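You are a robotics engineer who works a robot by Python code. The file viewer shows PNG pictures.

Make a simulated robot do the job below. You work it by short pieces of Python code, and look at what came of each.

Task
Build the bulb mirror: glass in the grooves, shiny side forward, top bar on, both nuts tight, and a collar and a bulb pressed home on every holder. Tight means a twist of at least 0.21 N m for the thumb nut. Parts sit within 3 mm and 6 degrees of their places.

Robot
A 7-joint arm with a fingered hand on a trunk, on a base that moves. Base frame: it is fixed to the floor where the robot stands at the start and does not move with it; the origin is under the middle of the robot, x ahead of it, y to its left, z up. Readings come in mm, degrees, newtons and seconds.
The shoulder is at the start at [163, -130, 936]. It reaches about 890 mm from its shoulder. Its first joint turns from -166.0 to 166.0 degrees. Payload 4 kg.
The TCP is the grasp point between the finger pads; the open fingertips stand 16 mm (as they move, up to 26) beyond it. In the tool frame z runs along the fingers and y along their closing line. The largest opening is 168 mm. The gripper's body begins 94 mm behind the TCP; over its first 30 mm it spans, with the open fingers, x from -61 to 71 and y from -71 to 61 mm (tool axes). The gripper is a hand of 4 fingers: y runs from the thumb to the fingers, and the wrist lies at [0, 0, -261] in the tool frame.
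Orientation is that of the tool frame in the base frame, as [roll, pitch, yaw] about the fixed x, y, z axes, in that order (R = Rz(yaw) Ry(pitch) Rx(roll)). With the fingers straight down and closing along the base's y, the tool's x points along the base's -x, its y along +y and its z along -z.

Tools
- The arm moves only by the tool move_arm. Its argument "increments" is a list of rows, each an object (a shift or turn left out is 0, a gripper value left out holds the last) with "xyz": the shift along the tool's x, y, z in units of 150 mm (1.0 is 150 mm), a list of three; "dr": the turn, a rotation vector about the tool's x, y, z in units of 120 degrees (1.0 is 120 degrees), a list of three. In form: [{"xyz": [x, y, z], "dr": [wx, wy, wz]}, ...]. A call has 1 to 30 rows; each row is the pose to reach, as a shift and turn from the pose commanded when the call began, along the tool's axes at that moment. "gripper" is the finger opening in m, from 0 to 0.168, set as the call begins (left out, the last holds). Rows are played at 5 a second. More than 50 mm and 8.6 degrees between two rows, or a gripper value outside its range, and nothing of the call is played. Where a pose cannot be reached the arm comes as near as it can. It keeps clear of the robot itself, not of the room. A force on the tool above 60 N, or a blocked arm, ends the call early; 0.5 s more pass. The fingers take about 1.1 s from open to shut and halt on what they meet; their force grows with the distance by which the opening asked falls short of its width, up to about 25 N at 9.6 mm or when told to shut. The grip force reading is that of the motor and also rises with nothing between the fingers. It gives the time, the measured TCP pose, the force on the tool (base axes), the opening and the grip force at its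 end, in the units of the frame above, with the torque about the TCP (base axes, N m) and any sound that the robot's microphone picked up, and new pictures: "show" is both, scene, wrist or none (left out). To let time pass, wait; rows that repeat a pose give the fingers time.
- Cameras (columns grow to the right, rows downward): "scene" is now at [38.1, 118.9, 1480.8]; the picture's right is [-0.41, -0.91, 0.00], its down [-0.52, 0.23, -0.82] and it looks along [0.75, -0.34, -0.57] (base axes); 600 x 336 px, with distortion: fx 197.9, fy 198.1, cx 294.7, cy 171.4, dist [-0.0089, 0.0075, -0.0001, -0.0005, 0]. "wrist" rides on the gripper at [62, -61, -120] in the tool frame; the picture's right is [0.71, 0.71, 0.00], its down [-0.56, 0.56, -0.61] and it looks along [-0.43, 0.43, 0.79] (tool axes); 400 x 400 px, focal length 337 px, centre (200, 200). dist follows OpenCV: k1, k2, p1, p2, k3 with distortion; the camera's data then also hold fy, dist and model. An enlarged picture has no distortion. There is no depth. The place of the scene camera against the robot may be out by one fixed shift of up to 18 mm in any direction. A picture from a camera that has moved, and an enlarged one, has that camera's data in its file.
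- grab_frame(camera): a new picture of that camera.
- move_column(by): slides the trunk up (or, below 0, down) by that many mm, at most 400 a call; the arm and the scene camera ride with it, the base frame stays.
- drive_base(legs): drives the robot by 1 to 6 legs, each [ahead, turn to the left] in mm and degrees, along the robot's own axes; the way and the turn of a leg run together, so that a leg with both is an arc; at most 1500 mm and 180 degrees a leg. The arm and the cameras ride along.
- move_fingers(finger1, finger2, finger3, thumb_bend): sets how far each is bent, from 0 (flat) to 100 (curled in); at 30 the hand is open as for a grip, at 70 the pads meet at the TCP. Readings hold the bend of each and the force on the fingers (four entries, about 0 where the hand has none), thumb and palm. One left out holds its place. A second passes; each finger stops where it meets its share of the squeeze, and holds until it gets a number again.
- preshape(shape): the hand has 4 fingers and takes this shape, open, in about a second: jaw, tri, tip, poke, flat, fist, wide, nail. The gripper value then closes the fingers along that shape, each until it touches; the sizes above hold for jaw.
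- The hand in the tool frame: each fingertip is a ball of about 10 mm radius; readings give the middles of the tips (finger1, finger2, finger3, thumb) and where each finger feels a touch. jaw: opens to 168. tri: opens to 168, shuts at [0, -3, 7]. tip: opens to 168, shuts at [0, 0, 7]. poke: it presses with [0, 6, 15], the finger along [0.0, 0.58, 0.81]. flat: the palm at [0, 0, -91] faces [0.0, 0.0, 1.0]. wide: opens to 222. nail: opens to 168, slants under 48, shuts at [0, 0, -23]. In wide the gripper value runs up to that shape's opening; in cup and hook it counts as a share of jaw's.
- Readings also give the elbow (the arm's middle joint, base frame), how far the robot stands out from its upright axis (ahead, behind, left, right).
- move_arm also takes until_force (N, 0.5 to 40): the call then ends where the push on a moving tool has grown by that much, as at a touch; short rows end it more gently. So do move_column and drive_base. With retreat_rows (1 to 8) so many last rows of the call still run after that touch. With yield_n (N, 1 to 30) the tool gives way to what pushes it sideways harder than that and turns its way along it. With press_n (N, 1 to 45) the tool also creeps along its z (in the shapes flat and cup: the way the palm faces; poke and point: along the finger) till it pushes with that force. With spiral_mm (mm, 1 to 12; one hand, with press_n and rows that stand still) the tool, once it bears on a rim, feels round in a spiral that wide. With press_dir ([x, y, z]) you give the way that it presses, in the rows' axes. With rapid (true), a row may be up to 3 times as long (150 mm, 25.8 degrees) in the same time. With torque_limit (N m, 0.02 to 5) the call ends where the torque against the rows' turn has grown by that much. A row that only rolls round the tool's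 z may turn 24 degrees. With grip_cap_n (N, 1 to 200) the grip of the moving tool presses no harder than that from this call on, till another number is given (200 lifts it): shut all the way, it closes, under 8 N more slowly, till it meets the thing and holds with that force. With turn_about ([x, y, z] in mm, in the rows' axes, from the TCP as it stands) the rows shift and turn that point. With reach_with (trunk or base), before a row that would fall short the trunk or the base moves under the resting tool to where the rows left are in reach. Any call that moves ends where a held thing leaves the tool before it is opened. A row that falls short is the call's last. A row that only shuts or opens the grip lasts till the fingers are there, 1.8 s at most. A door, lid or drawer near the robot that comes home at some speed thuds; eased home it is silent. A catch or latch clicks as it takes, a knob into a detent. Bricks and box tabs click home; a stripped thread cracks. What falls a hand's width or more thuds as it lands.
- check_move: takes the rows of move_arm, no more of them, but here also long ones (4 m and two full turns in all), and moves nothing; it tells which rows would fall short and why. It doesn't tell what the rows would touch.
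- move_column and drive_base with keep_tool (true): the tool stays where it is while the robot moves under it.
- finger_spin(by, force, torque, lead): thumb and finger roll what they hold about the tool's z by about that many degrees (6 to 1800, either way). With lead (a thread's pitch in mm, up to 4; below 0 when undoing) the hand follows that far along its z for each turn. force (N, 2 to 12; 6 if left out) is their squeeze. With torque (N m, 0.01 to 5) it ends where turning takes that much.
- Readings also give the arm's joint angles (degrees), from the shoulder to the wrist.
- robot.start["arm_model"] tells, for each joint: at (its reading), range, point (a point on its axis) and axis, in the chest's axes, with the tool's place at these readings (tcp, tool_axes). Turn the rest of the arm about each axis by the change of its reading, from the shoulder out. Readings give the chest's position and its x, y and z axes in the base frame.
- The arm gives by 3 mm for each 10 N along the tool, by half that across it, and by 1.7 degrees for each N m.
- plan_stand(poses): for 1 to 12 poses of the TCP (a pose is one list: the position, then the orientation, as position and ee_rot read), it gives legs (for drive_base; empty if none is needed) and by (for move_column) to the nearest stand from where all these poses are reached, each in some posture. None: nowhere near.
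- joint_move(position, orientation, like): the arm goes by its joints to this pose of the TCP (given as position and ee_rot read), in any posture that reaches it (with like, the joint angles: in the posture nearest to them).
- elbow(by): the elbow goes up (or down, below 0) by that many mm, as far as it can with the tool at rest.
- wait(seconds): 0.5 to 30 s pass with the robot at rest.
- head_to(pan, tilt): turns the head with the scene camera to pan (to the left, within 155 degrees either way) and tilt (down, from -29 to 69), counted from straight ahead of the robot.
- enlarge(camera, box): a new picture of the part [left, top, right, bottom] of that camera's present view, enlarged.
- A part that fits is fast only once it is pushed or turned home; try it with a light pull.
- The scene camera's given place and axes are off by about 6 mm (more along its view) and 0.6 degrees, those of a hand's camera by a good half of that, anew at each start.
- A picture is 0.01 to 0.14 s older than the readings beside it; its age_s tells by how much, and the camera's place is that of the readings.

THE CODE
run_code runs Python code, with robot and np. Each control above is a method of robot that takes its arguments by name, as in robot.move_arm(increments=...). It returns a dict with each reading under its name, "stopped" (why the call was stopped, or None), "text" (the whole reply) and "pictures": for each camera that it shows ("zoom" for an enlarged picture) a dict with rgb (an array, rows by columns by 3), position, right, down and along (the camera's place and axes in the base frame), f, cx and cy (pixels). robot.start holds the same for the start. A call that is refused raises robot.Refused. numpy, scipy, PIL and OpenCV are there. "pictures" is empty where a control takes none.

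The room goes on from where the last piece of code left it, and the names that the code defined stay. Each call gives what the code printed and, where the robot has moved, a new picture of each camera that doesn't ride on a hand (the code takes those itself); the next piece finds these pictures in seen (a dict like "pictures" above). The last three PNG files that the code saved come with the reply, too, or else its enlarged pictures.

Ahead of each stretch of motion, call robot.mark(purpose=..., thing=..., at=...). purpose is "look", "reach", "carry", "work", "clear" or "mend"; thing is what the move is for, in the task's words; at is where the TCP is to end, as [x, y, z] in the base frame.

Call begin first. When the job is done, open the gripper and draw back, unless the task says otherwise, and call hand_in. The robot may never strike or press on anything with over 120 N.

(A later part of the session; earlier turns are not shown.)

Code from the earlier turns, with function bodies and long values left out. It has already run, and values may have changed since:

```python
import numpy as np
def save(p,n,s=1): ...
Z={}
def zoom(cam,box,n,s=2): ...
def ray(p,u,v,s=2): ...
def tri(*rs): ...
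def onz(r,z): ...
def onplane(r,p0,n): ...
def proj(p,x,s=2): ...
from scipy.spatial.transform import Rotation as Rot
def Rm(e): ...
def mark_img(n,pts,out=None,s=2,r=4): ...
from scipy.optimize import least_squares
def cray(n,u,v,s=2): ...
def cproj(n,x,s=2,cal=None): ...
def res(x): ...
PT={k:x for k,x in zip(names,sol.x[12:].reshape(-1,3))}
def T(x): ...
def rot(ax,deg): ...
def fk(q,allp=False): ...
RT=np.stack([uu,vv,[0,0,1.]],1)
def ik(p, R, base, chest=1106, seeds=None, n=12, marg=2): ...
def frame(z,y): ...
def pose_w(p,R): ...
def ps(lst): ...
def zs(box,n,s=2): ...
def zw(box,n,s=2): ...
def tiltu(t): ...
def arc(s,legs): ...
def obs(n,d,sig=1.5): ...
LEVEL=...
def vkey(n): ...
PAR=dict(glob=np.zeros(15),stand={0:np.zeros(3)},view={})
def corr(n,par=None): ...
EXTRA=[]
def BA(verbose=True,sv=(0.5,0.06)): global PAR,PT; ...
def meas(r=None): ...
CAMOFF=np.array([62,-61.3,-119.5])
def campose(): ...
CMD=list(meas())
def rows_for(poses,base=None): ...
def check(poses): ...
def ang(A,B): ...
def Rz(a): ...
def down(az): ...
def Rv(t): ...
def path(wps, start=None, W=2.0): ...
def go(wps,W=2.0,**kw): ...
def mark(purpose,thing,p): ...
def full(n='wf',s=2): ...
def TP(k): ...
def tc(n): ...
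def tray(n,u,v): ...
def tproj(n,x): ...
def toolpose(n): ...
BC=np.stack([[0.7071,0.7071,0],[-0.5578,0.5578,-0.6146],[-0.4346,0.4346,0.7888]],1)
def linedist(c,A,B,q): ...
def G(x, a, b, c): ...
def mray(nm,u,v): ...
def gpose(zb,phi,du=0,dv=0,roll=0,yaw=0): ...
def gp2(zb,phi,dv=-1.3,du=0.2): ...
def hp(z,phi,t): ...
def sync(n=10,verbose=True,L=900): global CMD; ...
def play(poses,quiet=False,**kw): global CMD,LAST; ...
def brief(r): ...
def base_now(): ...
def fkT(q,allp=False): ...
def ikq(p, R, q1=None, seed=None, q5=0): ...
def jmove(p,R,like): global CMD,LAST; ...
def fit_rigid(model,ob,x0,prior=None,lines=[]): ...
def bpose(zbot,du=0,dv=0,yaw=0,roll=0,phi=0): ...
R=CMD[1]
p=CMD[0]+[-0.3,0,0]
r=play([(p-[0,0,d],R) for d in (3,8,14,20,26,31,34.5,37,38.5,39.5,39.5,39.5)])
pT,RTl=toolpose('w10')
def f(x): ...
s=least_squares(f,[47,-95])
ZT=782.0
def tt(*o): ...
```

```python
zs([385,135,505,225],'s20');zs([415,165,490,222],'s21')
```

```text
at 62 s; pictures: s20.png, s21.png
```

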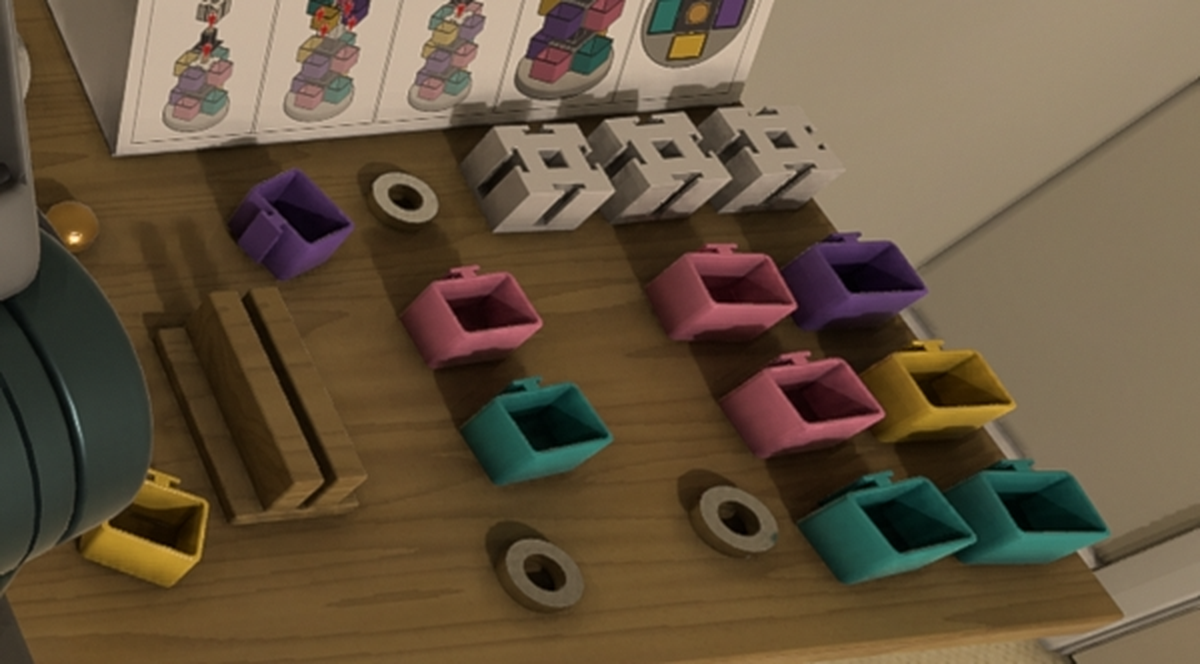

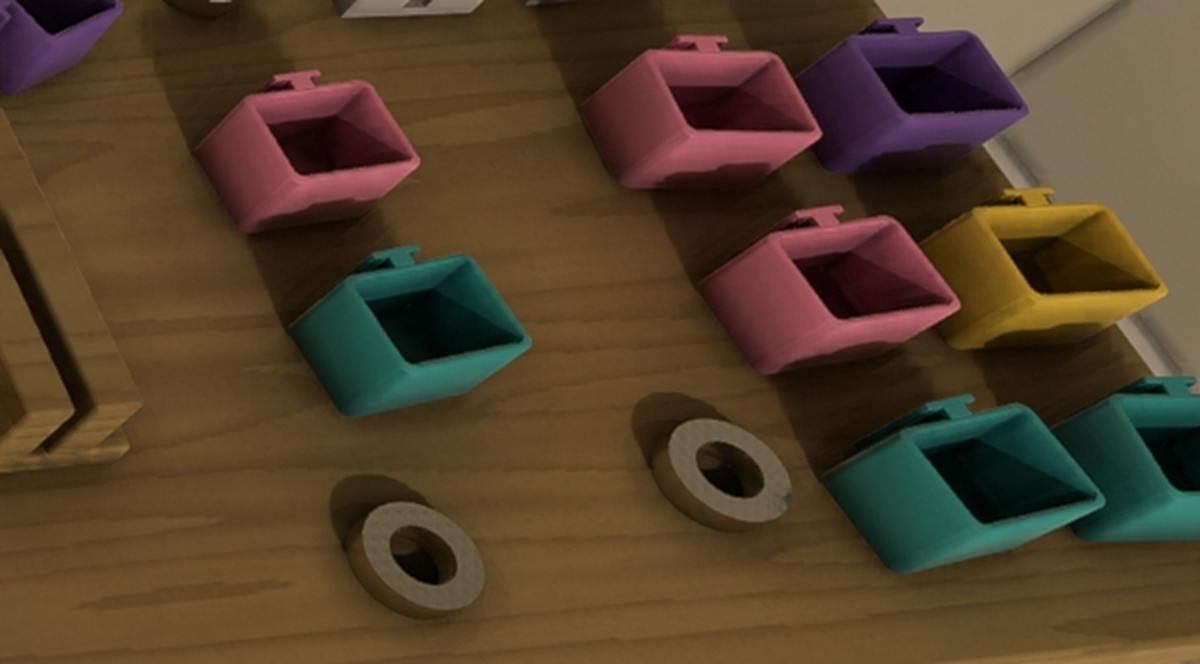

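```python
obs('s20',dict(colF=(404,197),colG=(543,572),colH=(738,518)),2);obs('h',dict(colG=(798,568)),2.5)
PT['colG']=RT@onz(tray('s20',543,572),789.8);PT['colH']=RT@onz(tray('s20',738,518),789.8);LEVEL[0]+=['colG','colH']
obs('w19',dict(nut2=(576,132)),1.5)
SD=BA(False,sv=(0.7,0.08))
for k in sorted(PT):
    if k[:3] in('col','nut','bul') or k[0]=='h' or k[:4]=='stud': print(k,TP(k).round(1),end='; ')
import cv2
OB={}
def box(name,c,half,yaw=0): OB[name]=('box',np.array(c,float),np.array(half,float),Rz(yaw))
def boxpts(name,n,qs,z,grow=0,z0=ZT):
    P=np.array([onz(tray(n,*q),z)[:2] for q in qs],np.float32);(cx,cy),(w,h),a=cv2.minAreaRect(P)
    box(name,[cx,cy,(z+z0)/2],[w/2+grow,h/2+grow,(z-z0)/2],a);print('\n',name,round(cx),round(cy),round(w),round(h),round(a),end='')
def aab(name,lo,hi): box(name,(np.array(lo)+hi)/2,(np.array(hi)-lo)/2)
aab('base',[817,146,782],[908,476,820]);aab('postR',[843,160,820],[873,210,1081]);aab('postL',[843,410,820],[873,460,1081]);aab('bar',[843,160,1081],[873,460,1125]);aab('glass',[855,205,820],[860,415,1081])
aab('wall',[998,-900,0],[1100,900,2000]);aab('tray',[640,88,782],[762,329,800])
box('blockA',[683,396,803],[13,13,21],7);box('blockC',[638.5,-44.6,803],[13,13,22],8)
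boxpts('blockB','s1',[(932,134),(978,127),(994,172),(945,181)],797)
boxpts('purple1','s1',[(491,416),(591,449),(613,378),(514,351),(585,356),(554,348)],817)
boxpts('yellow1','s1',[(140,488),(219,446),(166,370),(99,407),(100,445),(120,490)],817)
boxpts('yellow2','h',[(240,415),(349,450),(325,512),(210,472),(282,414),(318,427)],817)
boxpts('purple2','s20',[(297,168),(353,223),(305,248),(258,190),(266,210),(280,228)],817)
boxpts('pink1','s20',[(436,282),(507,271),(542,320),(465,335),(452,268),(480,265)],817)
boxpts('teal1','s20',[(497,398),(573,380),(613,435),(532,457),(514,384),(541,377)],817)
boxpts('pink2','s20',[(690,251),(767,250),(796,305),(714,306),(708,243),(738,243)],817)
boxpts('pink3','s20',[(768,367),(843,357),(886,411),(806,424),(782,353),(811,351)],817)
boxpts('teal2','s20',[(848,494),(927,475),(977,538),(896,558),(866,476),(893,472)],817)
boxpts('white1','s20',[(497,127),(575,122),(614,189),(536,198)],818)
boxpts('white2','s20',[(607,117),(685,111),(733,174),(652,182)],818)
boxpts('rack','s20',[(212,294),(277,286),(367,475),(300,484)],817)
boxpts('rackfoot','s20',[(157,330),(232,520),(357,505),(270,318)],788)
print('\nsheet',onz(tray('s20',113,155),ZT),onz(tray('s20',740,103),ZT))
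aab('sheet',[795,-570,782],[900,-120,1080])
OB['gball']=('sph',TP('gball'),15)
BULBS=[k for k in PT if k.startswith('bulb')];COLS=sorted(k for k in PT if k.startswith('col'))
for k in BULBS: OB[k]=('sph',TP(k),20)
for k in COLS: OB[k]=('cyl',TP(k)-[0,0,4],19,4,2)
for k in('nut1','nut2'): OB[k]=('cyl',TP(k)-[0,0,6],14,6,2)
HOLD={k:TP(k) for k in['hL1','hL2','hL3','hR1','hR2','hR3']}
HOLD['hTL']=np.array([827.7,355.4,1103]);HOLD['hTR']=np.array([827.7,265.4,1103])
for k,p in HOLD.items(): OB[k]=('cyl',p+[8,0,0],10,8,0)
def sdf(o,P):
    if o[0]=='sph': return np.linalg.norm(P-o[1],axis=1)-o[2]
    if o[0]=='box': q=abs((P-o[1])@o[3])-o[2]
    else:
        d=P-o[1];ax=o[4];q=np.stack([np.linalg.norm(np.delete(d,ax,1),axis=1)-o[2],abs(d[:,ax])-o[3]],1)
    return np.linalg.norm(np.maximum(q,0),axis=1)+np.minimum(q.max(1),0)
FD=np.array([[1.,0,0],[0,1,0],[-1,0,0],[0,-1,0]])
def hand(rho,zt=7):
    rho=np.broadcast_to(rho,4);zt=np.broadcast_to(zt,4);S_=[]
    for e,rr,z in zip(FD,rho,zt):
        b=np.array([46,-96.]);t=np.array([rr,z],float);d=np.linalg.norm(t-b);a=np.arctan2(t[0]-b[0],t[1]-b[1])+np.arccos(np.clip((54.5**2+d*d-61.5**2)/(2*54.5*d),-1,1));k=b+54.5*np.array([np.sin(a),np.cos(a)])
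        for s in np.linspace(0,1,5): q=b+s*(k-b);S_.append([*(e*q[0]+[0,0,q[1]]),14])
        for s in np.linspace(.2,.85,5): q=k+s*(t-k);S_.append([*(e*q[0]+[0,0,q[1]]),12.5])
        S_.append([*(e*t[0]+[0,0,t[1]]),10])
    for a in np.radians(np.arange(0,360,45)): S_.append([35*np.cos(a),35*np.sin(a),-120,26])
    S_+=[[0,0,-150,45],[0,0,-180,40],[0,0,-215,45],[0,0,-261,58],[67,-66,-127,19],[50,-50,-145,12],[35,-35,-160,12]]
    return np.array(S_)
def clear(p,R,rho,skip=(),zt=7,top=3,table=False):
    H=hand(rho,zt);P=p+H[:,:3]@R.T
    d={k:float((sdf(o,P)-H[:,3]).min().round(1)) for k,o in OB.items() if k not in skip}
    if table: d['table']=float((P[:,2]-H[:,3]-ZT).min().round(1))
    return sorted(d.items(),key=lambda a:a[1])[:top]
for k in('nut2','nut1'):
    for az in range(225,316,15):
        print(k,az,min([clear(TP(k)+[0,0,6+h],down(az),30,skip=[k]+(['nut2'] if k=='nut1' else []),top=2) for h in range(0,360,15)],key=lambda a:a[0][1]))
```

```text
bulbB1 [732.1 117.7 824.6]; bulbB2 [731.7 177.7 824.6]; bulbB3 [731.1 237.5 824.6]; bulbB4 [730.5 297.9 824.6]; bulbF1 [671.9 117.2 824.6]; bulbF2 [671.6 177.1 824.6]; bulbF3 [671.1 237.3 824.6]; bulbF4 [670.6 297.4 824.6]; colA [551.4  38.2 789.8]; colB [636.5  48.5 789.8]; colC [496.9 130.7 789.8]; colD [601.8 173.5 789.8]; colE [568.4 360.5 789.8]; colF [ 737.8 -284.7  789.8]; colG [ 495.1 -248.1  789.8]; colH [ 513.2 -368.4  789.8]; hL1 [827.3 435.  881.1]; hL2 [827.3 434.9 960.5]; hL3 [ 827.3  434.9 1040.8]; hR1 [827.4 185.1 881. ]; hR2 [827.5 185.2 960.5]; hR3 [ 827.5  185.1 1040.8]; nut1 [738.9 460.4 793.7]; nut2 [749.  391.6 793.7]; studL [ 858.   445.2 1137.3]; studR [ 858.   175.2 1137.3]; 
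 blockB 701 32 31 27 1
 purple1 580 264 48 44 66
 yellow1 579 452 47 47 27
 yellow2 543 -43 48 43 62
 purple2 719 -196 46 42 22
 pink1 648 -275 42 48 6
 teal1 573 -275 41 52 9
 pink2 647 -430 47 45 81
 pink3 575 -433 42 48 3
 teal2 498 -433 44 49 4
 white1 738 -366 50 56 87
 white2 741 -440 51 52 1
 rack 607 -142 121 39 1
 rackfoot 602 -132 71 122 90
sheet [ 795.  -120.6  782. ] [ 793.4 -545.2  782. ]
nut2 225 [('blockA', -10.7), ('base', 4.9)]
nut2 240 [('blockA', -5.6), ('base', 6.5)]
nut2 255 [('blockA', 7.4), ('base', 10.7)]
nut2 270 [('blockA', 12.9), ('base', 18.5)]
nut2 285 [('blockA', -0.2), ('base', 10.7)]
nut2 300 [('blockA', -8.0), ('bulbB4', 3.7)]
nut2 315 [('blockA', -10.7), ('base', 4.9)]
nut1 225 [('base', 12.8), ('hL1', 23.9)]
nut1 240 [('base', 14.4), ('blockA', 24.5)]
nut1 255 [('blockA', 11.5), ('base', 21.9)]
nut1 270 [('blockA', 2.0), ('base', 26.9)]
nut1 285 [('blockA', 6.4), ('base', 19.3)]
nut1 300 [('hL1', 12.8), ('blockA', 26.2)]
nut1 315 [('base', 12.8), ('postL', 22.5)]
at 62 s; pictures: none, as the robot has not moved
```

```python
def pathclear(ps_,rho,skip=(),zt=7,table=False):
    return min([clear(p,R,rho,skip,zt,top=2,table=table)+[i] for i,(p,R) in enumerate(ps_)],key=lambda a:a[0][1])
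p=CMD[0].copy();R=CMD[1]
mark('clear','top bar',p+[0,0,45])
r=play([(p+[0,0,1.5],R)],gripper=0.064)
RN=down(267);n2=TP('nut2')
ps_=path([(p+[0,0,48],R,25),([760,380,1158],RN,40),([745,391.6,1080],RN,45),([n2[0],n2[1],850],RN,45)])
print(len(ps_),pathclear(ps_[1:],42),check(ps_).split('\n')[0])
mark('reach','thumb nut',[n2[0],n2[1],799])
r=play(ps_,gripper=0.056)
full('w20');zs([225,70,345,125],'s22')
```

```text
t=62.9 cmd=[ 858.4  355.3 1115.9] dp=[-0.6  0.5  1.5] dR=[-0.  -0.4  0.1] F=[ 0.5  0.9 -0.3] M=[-0.02  0.02  0.01] w=53.0 ff=[0.0, 0.0, 0.0, 0.0, 0.0, 0.0] q=[ -6 -15  27  59 -24  94 -91]
14 [('bar', 5.4), ('hTL', 20.3), 0] every row is in reach
t=66.2 cmd=[749.  391.6 850. ] dp=[-1.5  0.7 -0.1] dR=[0.1 0.1 0.1] F=[ 1.  -0.4 -1. ] M=[-0.02  0.02  0.02] w=56.4 ff=[0.0, 0.0, 0.1, 0.0, 0.0, 0.1] q=[ -9 -27  27 118   0  35 -97]
at 66 s; pictures: scene, w20.png, s22.png
```

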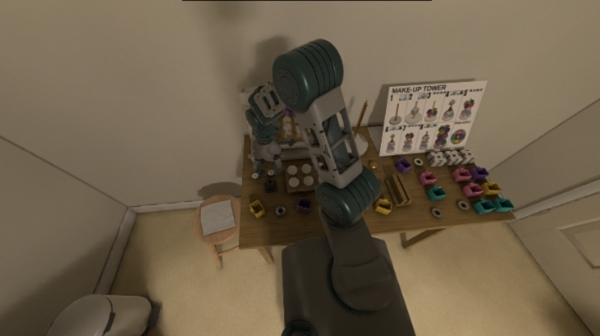

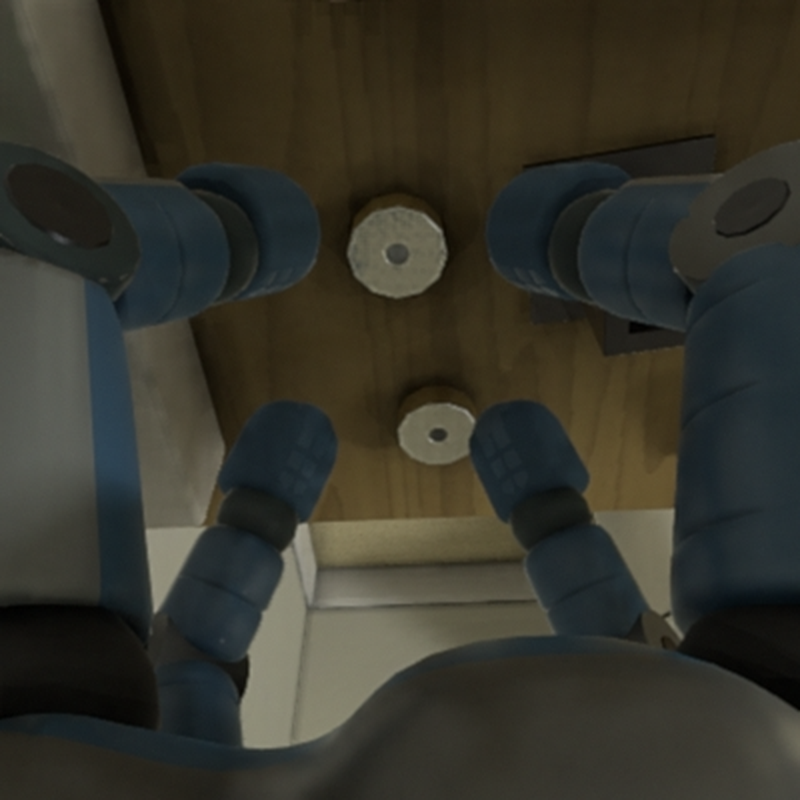

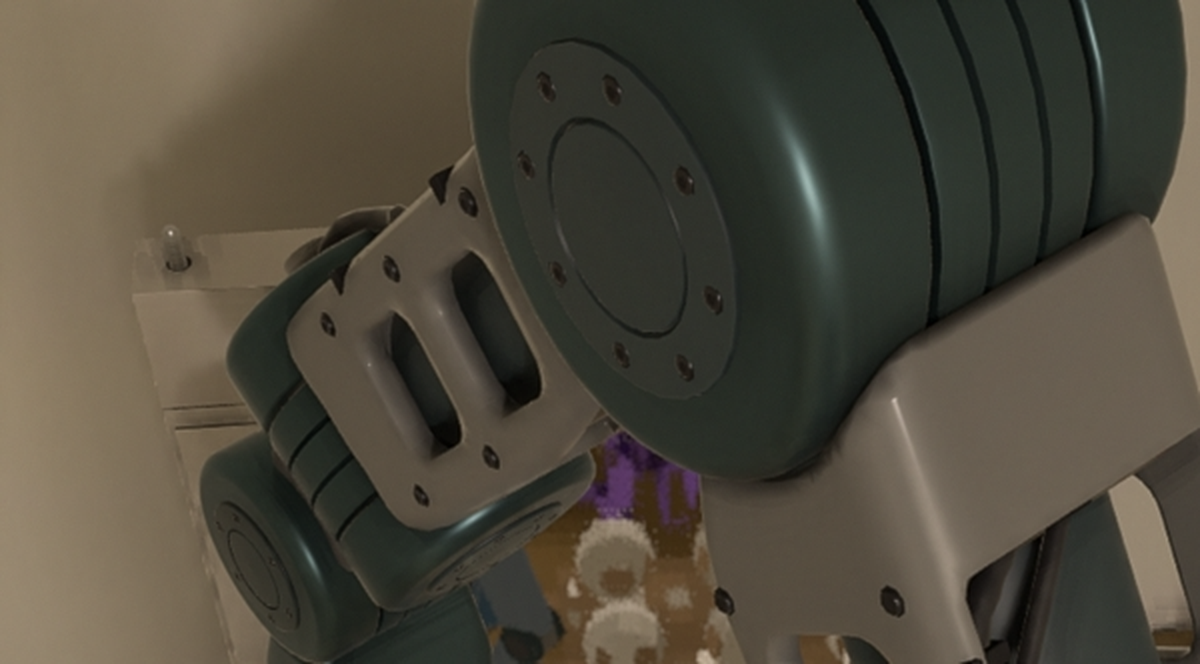

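```python
zw([160,85,260,245],'w21')
obs('w20',dict(nut2=(397,254),nut1=(438,434)),1.5)
SD=BA(False,sv=(0.7,0.08));print(TP('nut2'),TP('nut1'),SD['nut2'],PAR['glob'].round(2))
n2=TP('nut2');print(onz(tray('w20',397,254),n2[2]),toolpose('w20')[0],[onz(tray('w20',*q),n2[2]) for q in[(348,254),(447,254),(386,254),(409,254)]])
r=go([([n2[0],n2[1],805],RN,22)],gripper=0.042)
r=play([([n2[0],n2[1],z],RN) for z in (803,801,799,797,795,793)],until_force=2.5)
full('w22')
```

```text
[748.80116915 391.67515816 794.00789463] [738.51971558 460.39507491 794.01701831] [1.12126715 1.27379699 2.75174396] [ -2.02   2.82   2.49  -0.55  -0.15  -0.12  -1.04   0.76  -0.17  -0.33   0.08   0.15  -0.75   7.27 -10.25]
[748.8 391.8 794. ] [747.61157323 392.71587918 849.99888097] [array([762.7, 391. , 794. ]), array([734.7, 392.5, 794. ]), array([751.9, 391.6, 794. ]), array([745.4, 392. , 794. ])]
t=67.7 cmd=[748.8 391.7 805. ] dp=[0.2 0.8 0.3] dR=[ 0.1 -0.   0.1] F=[-0.  -0.5 -0.8] M=[-0.    0.01  0.02] w=41.1 ff=[0.0, 0.0, 0.0, 0.0, 0.0, 0.0] q=[ -9 -27  35 116   0  28 -97]
t=69.4 cmd=[748.9 391.7 799. ] dp=[-1.5  0.9  0.2] dR=[0.2 0.  0.1] F=[-1.  -0.5  0.1] M=[0.01 0.03 0.  ] w=41.4 ff=[0.1, 0.0, 0.0, 0.0, 0.0, 0.1] q=[ -9 -27  36 116   0  27 -97] | stopped in row 6: the force on the tool changed by as much as was asked; the commanded pose now lies on the row's line, as far along as the tool got
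at 69 s; pictures: scene, w21.png, w22.png
```

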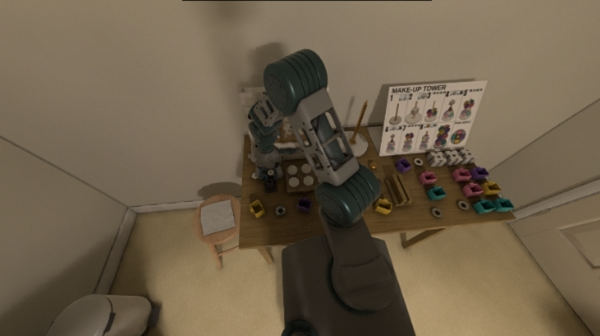

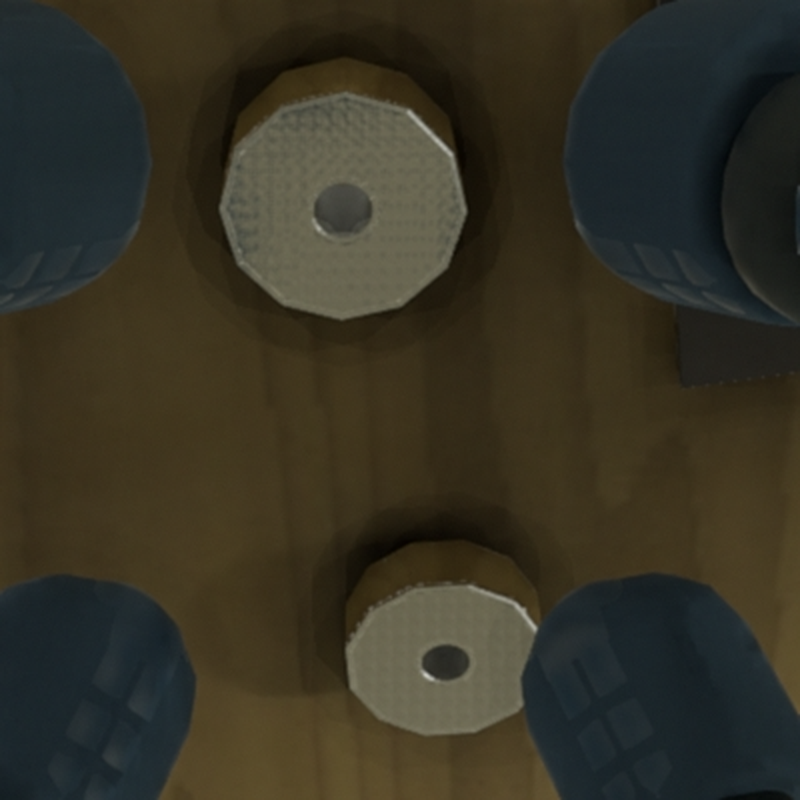

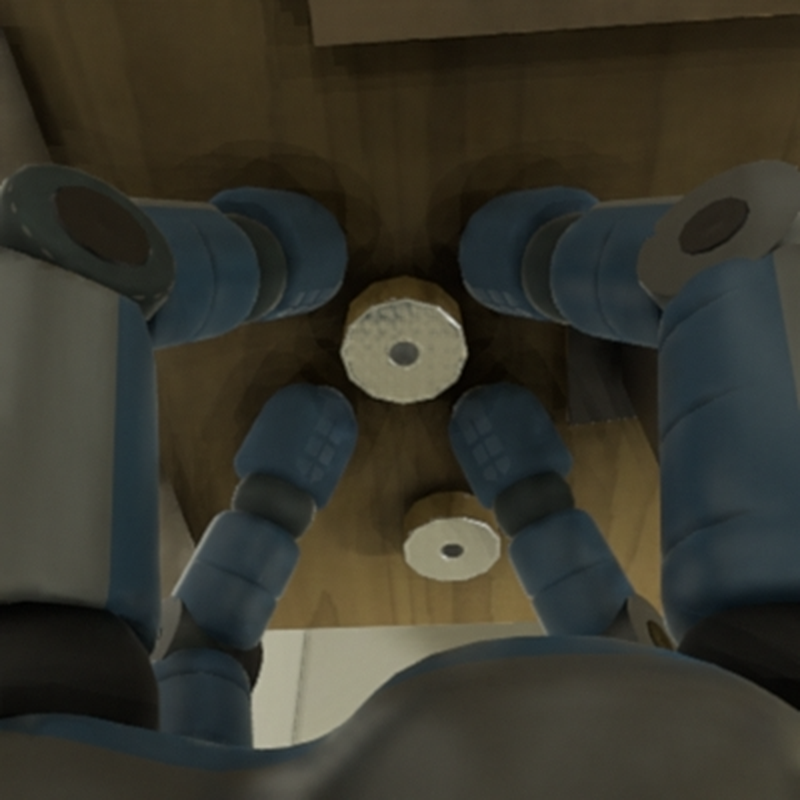

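```python
p=np.array([CMD[0][0],CMD[0][1],798.2])
r=play([(p,RN)]*3,gripper=0.0,grip_cap_n=9)
print(r['fingertips']);zw([150,120,250,220],'w23')
sR=TP('studR')
mark('carry','thumb nut',[sR[0],sR[1],1156])
r=go([(p+[0,0,25],RN,10)])
print(r['fingertips']);zw([150,120,250,220],'w24')
```

```text
t=71.0 cmd=[748.9 391.7 798.2] dp=[-1.3  1.   1.1] dR=[ 0.1 -0.   0.1] F=[ 0.6  0.9 -0.3] M=[ 0.01  0.   -0.04] w=23.5 ff=[5.8, 6.0, 5.2, 0.1, 6.0, 0.0] q=[ -9 -27  36 116   0  27 -97] | mean force: [-0.13, -0.13, 0.0] ; touch: [[13.7, -0.2, 6.3], [0.0, 12.4, 6.1], [-12.6, 0.2, 6.4], [0.3, -14.1, 6.9]]
[[21.3, -0.5, 5.4], [-0.2, 21.1, 5.9], [-19.8, 0.6, 6.7], [0.3, -21.0, 6.6]]
t=72.5 cmd=[748.9 391.7 823.2] dp=[-0.2  0.2  1.3] dR=[ 0.1 -0.   0.1] F=[ 0.5  0.2 -0.6] M=[-0.05 -0.04  0.01] w=23.5 ff=[5.7, 5.9, 5.2, 0.1, 6.0, 0.1] q=[ -9 -27  32 117   0  31 -97] | touch: [[14.0, 0.3, 6.0], [-0.3, 13.8, 6.1], [-13.4, 0.2, 6.0], [-0.2, -13.8, 5.6]]
[[21.3, -0.5, 5.4], [-0.2, 21.1, 5.9], [-19.8, 0.6, 6.7], [0.3, -21.0, 6.6]]
at 72 s; pictures: scene, w23.png, w24.png
```

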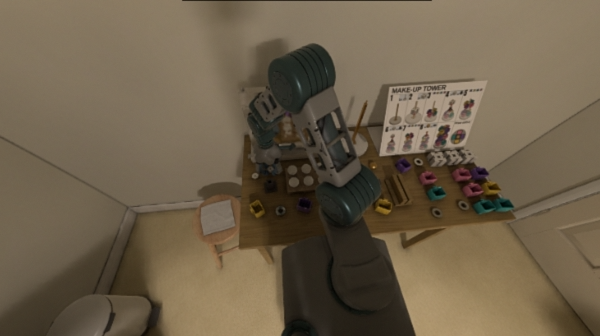

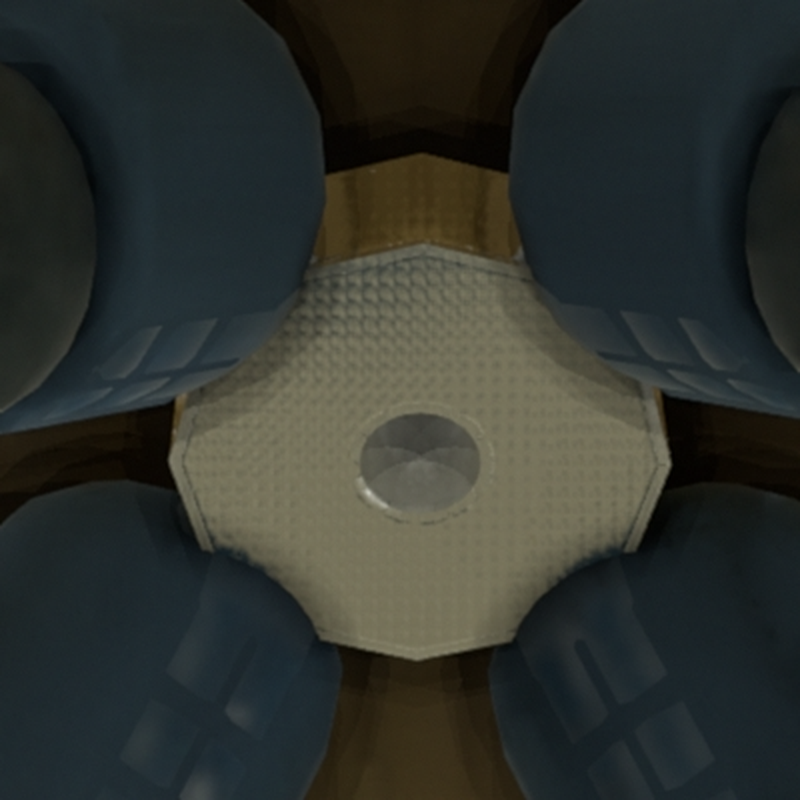

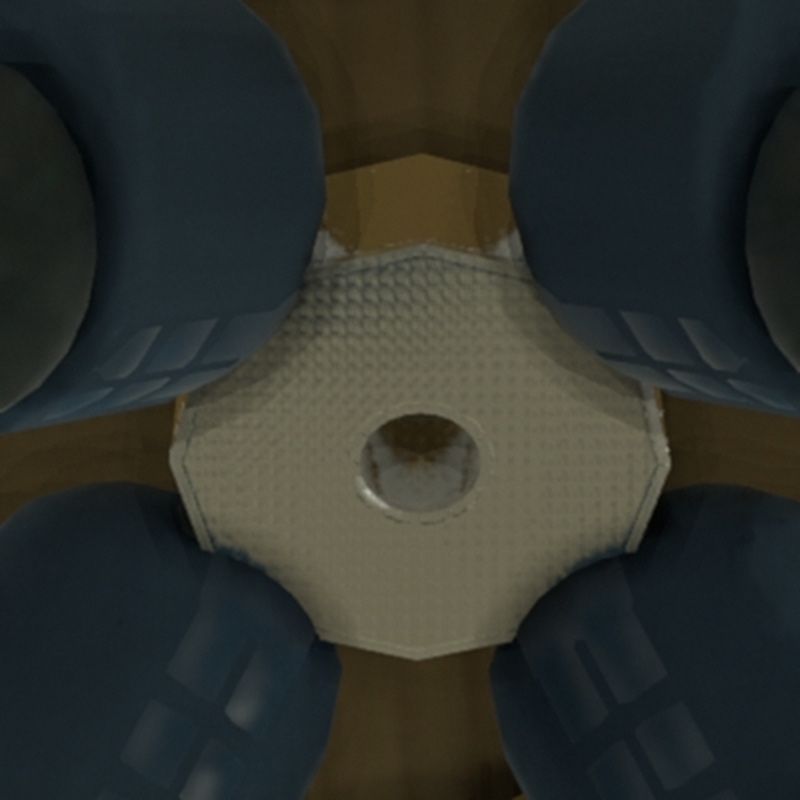

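```python
def toolcam(n):
    # calibrated wrist camera in the tool frame (without per-view correction)
    c=PAR['glob'][6:12];B=BC@Rot.from_rotvec(np.radians(c[3:6])).as_matrix();q=dict(Z[n]);q['position']=CAMOFF+BC@c[:3];q['right'],q['down'],q['along']=B.T;return q
nt=onz(ray(toolcam('w24'),420,462),4.6);print('nut in tool',nt,[onz(ray(toolcam('w24'),*q),4.6) for q in[(170,462),(672,462),(425,244),(418,660)]],onplane(ray(toolcam('w24'),424,153),nt+np.array([9.9,-9.9,0]),[1,-1,0]))
RS=down(285);p=CMD[0].copy()
ps_=path([([745,388,900],RN,45),([742,330,1130],down(275),45),([775,260,1192],RS,40),([sR[0],sR[1],1192],RS,35)])
print(len(ps_),pathclear(ps_,21,skip=['nut2']),check(ps_).split('\n')[0])
```

```text
nut in tool [ 1.3 -0.2  4.6] [array([ -8.5, -10.1,   4.6]), array([11.3,  9.8,  4.6]), array([11.3, -9.9,  4.6]), array([-8.8,  9.8,  4.6])] [11.4 -9.9 14.6]
15 [('hL1', 22.4), ('blockA', 22.5), 0] every row is in reach
at 72 s; pictures: scene
```

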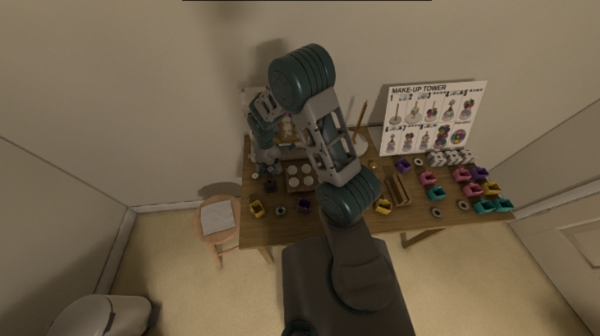

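```python
r=play(ps_)
full('w25');zw([150,60,250,220],'w26');zs([300,70,345,110],'s23')
```

```text
t=75.9 cmd=[ 857.8  175.3 1192. ] dp=[-2.  -1.5  1.5] dR=[-0.2  0.1 -0.2] F=[-0.4 -0.7 -1.1] M=[-0.01  0.03 -0.01] w=23.3 ff=[5.8, 5.3, 5.7, 0.0, 5.9, 0.1] q=[   9  -15   22   52    0  106 -144] | touch: [[14.8, 0.0, 6.6], [0.4, 13.8, 7.4], [-12.6, -1.2, 5.3], [0.2, -12.7, 6.8]]
at 76 s; pictures: scene, w25.png, w26.png, s23.png
```

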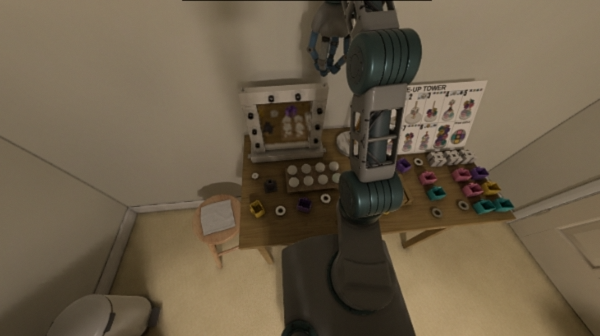

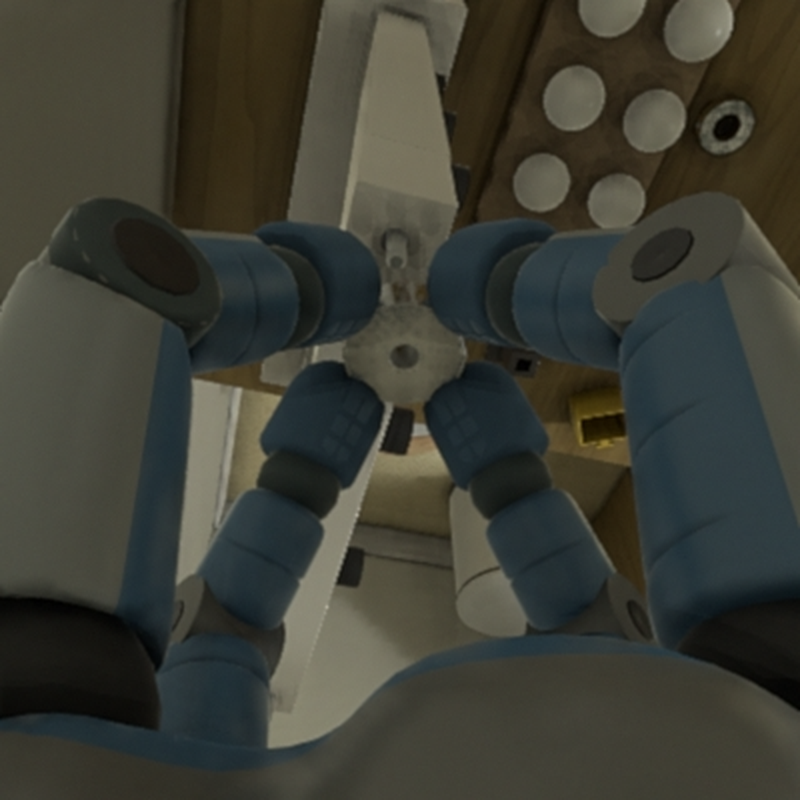

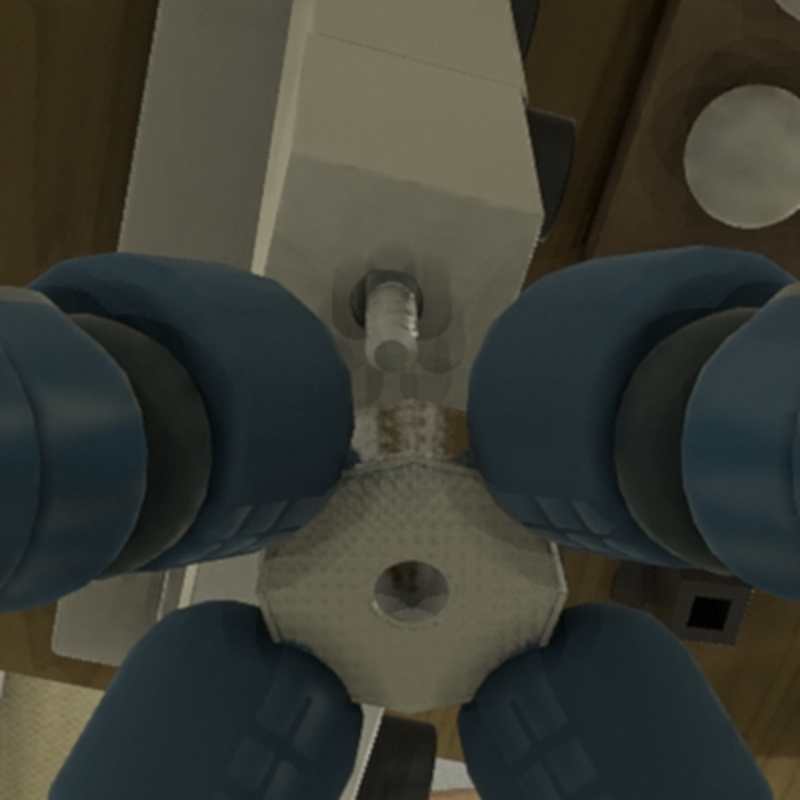

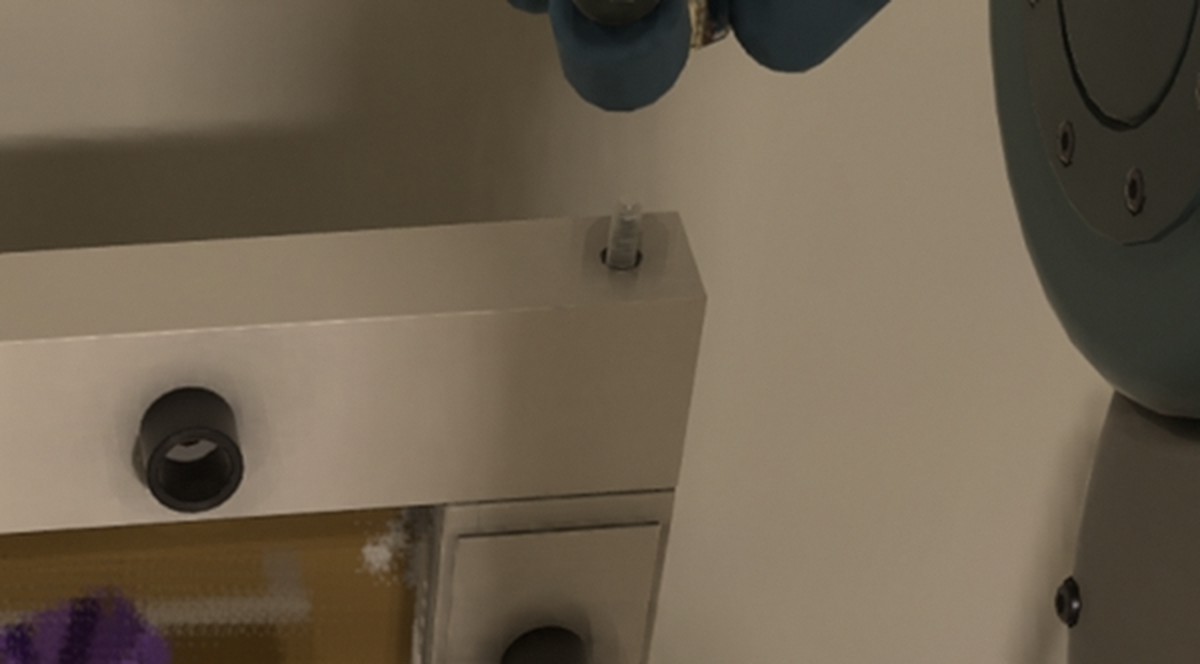

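```python
obs('w26',dict(studR=(391,347)),2);obs('w25',dict(colD=(726,127),bulbF2=(654,121),bulbB2=(574,98),bulbB3=(542,182),bulbF1=(699,28)),1.5)
obs('s23',dict(hTR=(194,469)),3)
PT['hTR']=RT@HOLD['hTR']
EXTRA.append(lambda P,C:[((RT.T@P['hTR'])[0]-(RT.T@P['hR3'])[0])/1.0])
SD=BA(sv=(0.7,0.08));print(TP('studR'),TP('hTR'),PAR['view'][vkey('w26')].round(2))
def in_tool(n,x):
    # a table point in the tool frame, through the fitted view
    c=tc(n);t=toolcam(n);B=np.stack([c['right'],c['down'],c['along']],1);Bt=np.stack([t['right'],t['down'],t['along']],1)
    return t['position']+Bt@B.T@(np.array(x)-c['position'])
st=in_tool('w26',TP('studR'));nt=onz(ray(toolcam('w26'),411,594),4.6);print(st,nt,CMD[1]@(st-nt),toolpose('w26')[0])
```

```text
glob [ -1.97   2.84   2.37  -0.55  -0.17  -0.12  -1.15   0.84  -0.06  -0.32   0.11   0.15  -0.72   7.16 -10.4 ] 
sd [2.85 2.44 3.21 0.11 0.12 0.09 0.89 1.58 2.12 0.08 0.1  0.1  2.47 3.18 3.93] {0: array([ 0.58030762, -0.24921779,  0.06061218])} rms 0.39
worst [(('bar_tfr', 'f'), 4.0), (('colA', 'q'), 2.0), (('bar_tfr', 'b'), 1.6), (('colE', 's1'), 1.6), (('tray_tfr', 'b'), 1.3), (('hR3', 's3'), 1.2)]
[ 857.62354226  175.36873457 1137.35281752] [ 827.24909486  265.38168176 1106.36165798] [ 0.08  0.09 -0.17  0.    0.04  0.01]
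[-1.56663537 -0.26759786 56.1196976 ] [0.7 0.1 4.6] [  1.45166677   1.77916488 -51.5196976 ] [ 856.80119392  174.4464985  1193.29840267]
at 76 s; pictures: none, as the robot has not moved
```

```python
p=CMD[0]+[1.3,1.6,0];R=CMD[1]
r=go([([p[0],p[1],1158],R,14)])
zs([300,70,345,110],'s23')
r=play([([p[0],p[1],z],R) for z in (1156,1154,1152,1150,1148,1146)],until_force=2.5)
zs([300,70,345,110],'s24');zw([150,120,250,220],'w27')
```

```text
t=77.3 cmd=[ 859.1  176.9 1158. ] dp=[ 0.8 -0.1  0.3] dR=[-0.2  0.  -0.2] F=[-0.1 -0.8  0.2] M=[-0.01  0.01 -0.02] w=22.8 ff=[5.7, 5.4, 5.6, 0.0, 5.9, 0.0] q=[  10  -17   19   63   -1   98 -143] | touch: [[13.6, 0.3, 6.1], [0.5, 14.3, 6.3], [-13.1, -0.2, 6.2], [0.0, -13.1, 6.4]]
t=78.4 cmd=[ 859.   176.8 1158.6] dp=[ 1.3  0.2 -0.5] dR=[-0.2  0.  -0.2] F=[ 0.1  0.  -0.4] M=[ 0.02  0.01 -0.02] w=22.8 ff=[6.0, 5.8, 6.1, 0.1, 6.4, 0.0] q=[  10  -17   19   63   -1   98 -143] | touch: [[13.9, 0.3, 6.9], [0.0, 13.9, 6.8], [-12.9, -0.2, 6.0], [0.4, -13.0, 6.5]] ; stopped in row 3: the force on the tool changed by as much as was asked; the commanded pose now lies on the row's line, as far along as the tool got
at 78 s; pictures: scene, s23.png, s24.png, w27.png
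```

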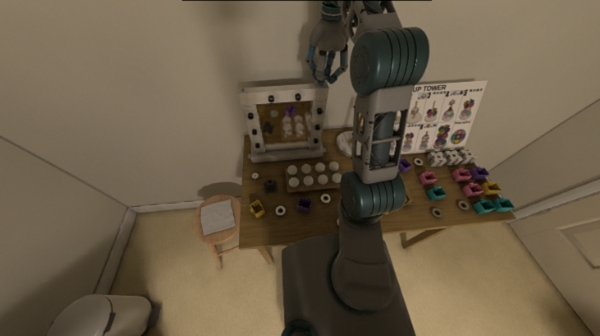

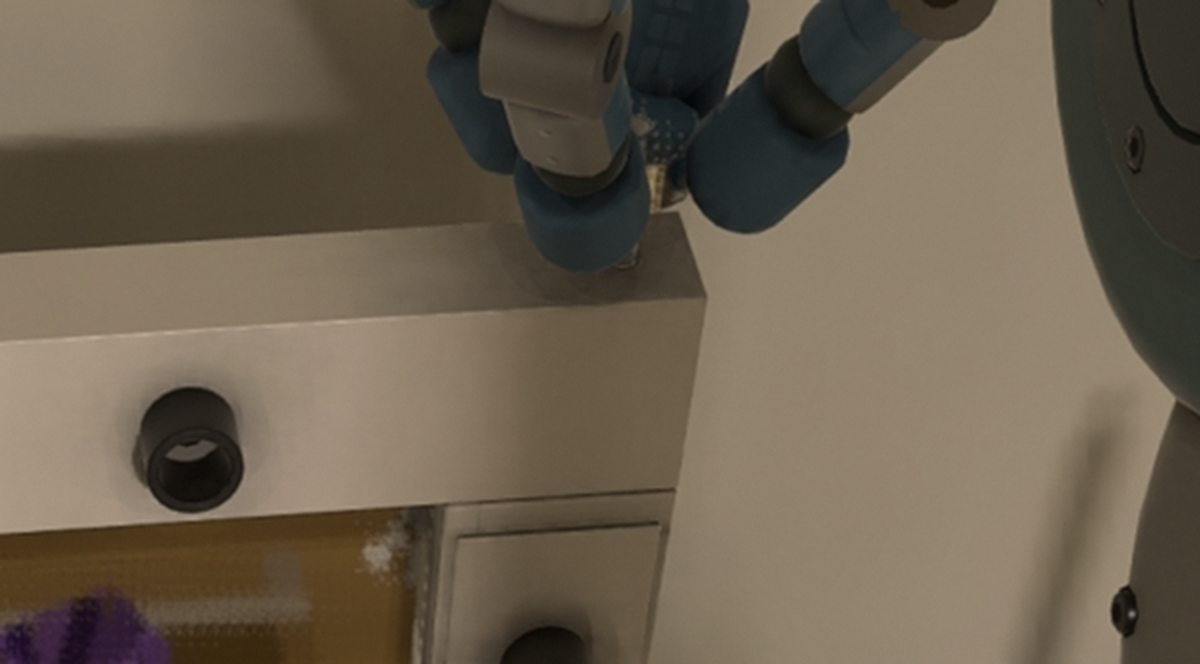

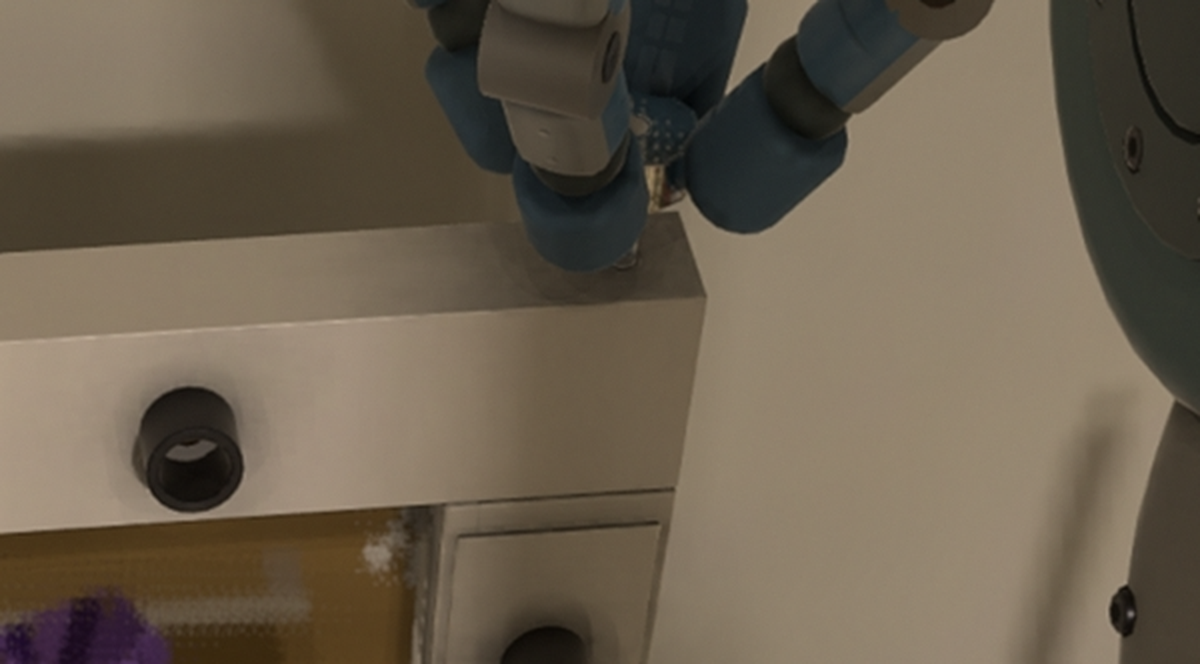

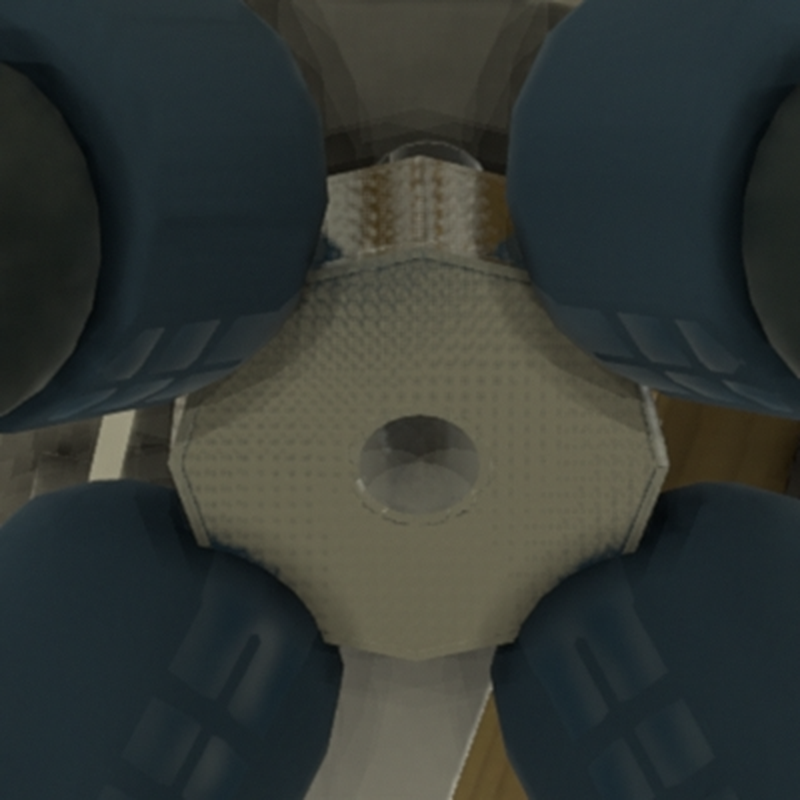

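```python
zw([185,125,225,165],'w28');zw([185,110,225,150],'w29')
zbar=1125.0
h0=[onz(tray('w26',*q),zbar) for q in[(351,300),(424,303),(388,269)]];print(h0,TP('studR'))
```

```text
[array([ 862.3,  176.5, 1125. ]), array([ 853.7,  174.7, 1125. ]), array([ 859. ,  171.6, 1125. ])] [ 857.62354226  175.36873457 1137.35281752]
at 78 s; pictures: w28.png, w29.png
```

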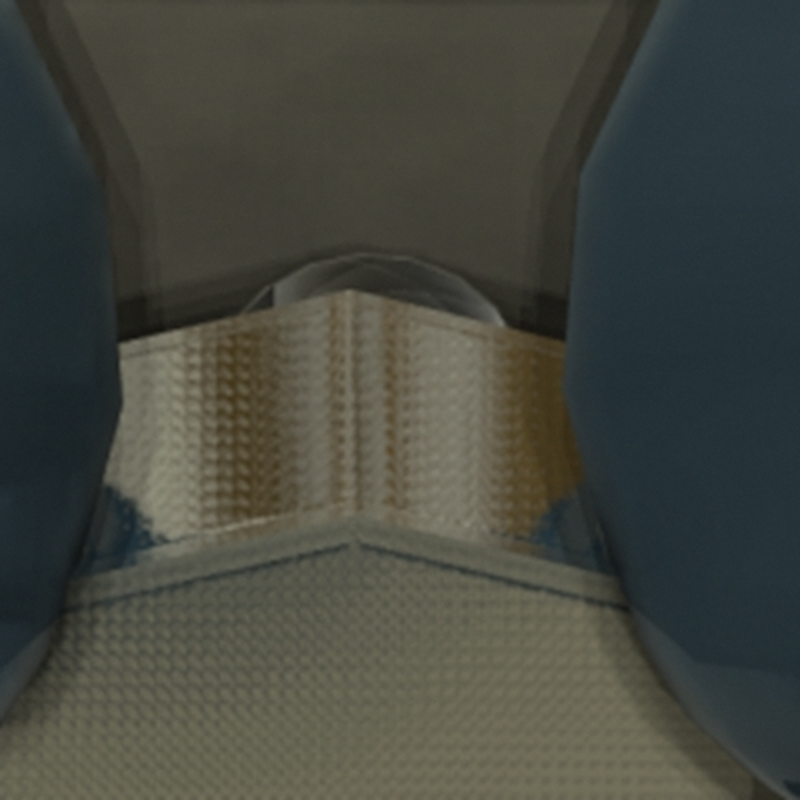

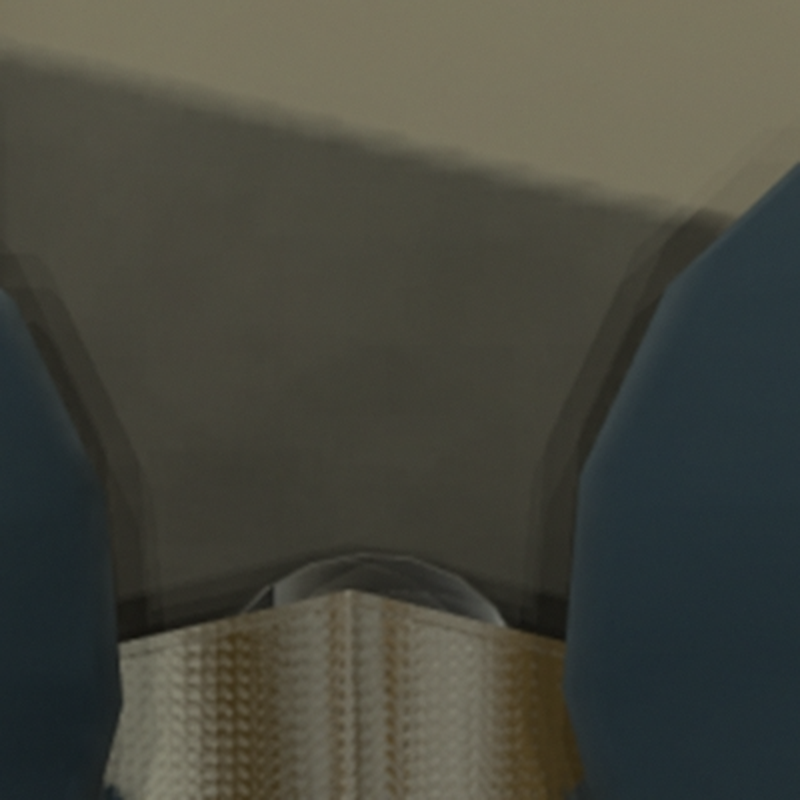

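```python
zt_=1158.3-zbar
rim=np.array([onz(ray(toolcam('w28'),*q),zt_) for q in[(243,314),(300,270),(370,254),(450,275),(506,326)]])
s=least_squares(lambda c:np.linalg.norm(rim[:,:2]-c,axis=1)-4.3,[0,0]);print(s.x,s.fun.round(2))
nt=onz(ray(toolcam('w27'),418,464),4.6)
hole_rel=CMD[1]@np.r_[s.x-nt[:2],0];print('hole minus nut',hole_rel,' stud minus nut',hole_rel+TP('studR')-[858.0,175.7,1137.35])
```

```text
[2.07745584 0.066699  ] [-0.12  0.04  0.08  0.01 -0.09]
hole minus nut [-0.71983953 -0.71300724  0.00005889]  stud minus nut [-1.09629727 -1.04427267  0.00287641]
at 78 s; pictures: none, as the robot has not moved
```

```python
p=CMD[0]+[-1.0,-0.9,0];R=CMD[1]
mark('work','thumb nut',[p[0],p[1],1140])
r=play([([p[0],p[1],1157],R),([p[0],p[1],1155.5],R)]+[([p[0],p[1],1155],R)]*4,press_n=3)
zw([150,110,250,210],'w27')
```

```text
t=80.0 cmd=[ 857.7  175.9 1148.3] dp=[ 0.   0.9 -0.5] dR=[-0.2  0.1 -0.2] F=[-1.   0.2 -1.1] M=[-0.    0.03  0.01] w=23.4 ff=[6.0, 6.0, 6.1, 0.0, 5.8, 0.1] q=[  11  -18   18   66   -2   96 -142] | mean force: [0.05, -0.02, -0.83] ; touch: [[14.2, -0.1, 7.4], [-0.2, 13.8, 7.3], [-12.3, 0.1, 6.5], [0.2, -12.9, 6.5]]
at 80 s; pictures: scene, w27.png
```

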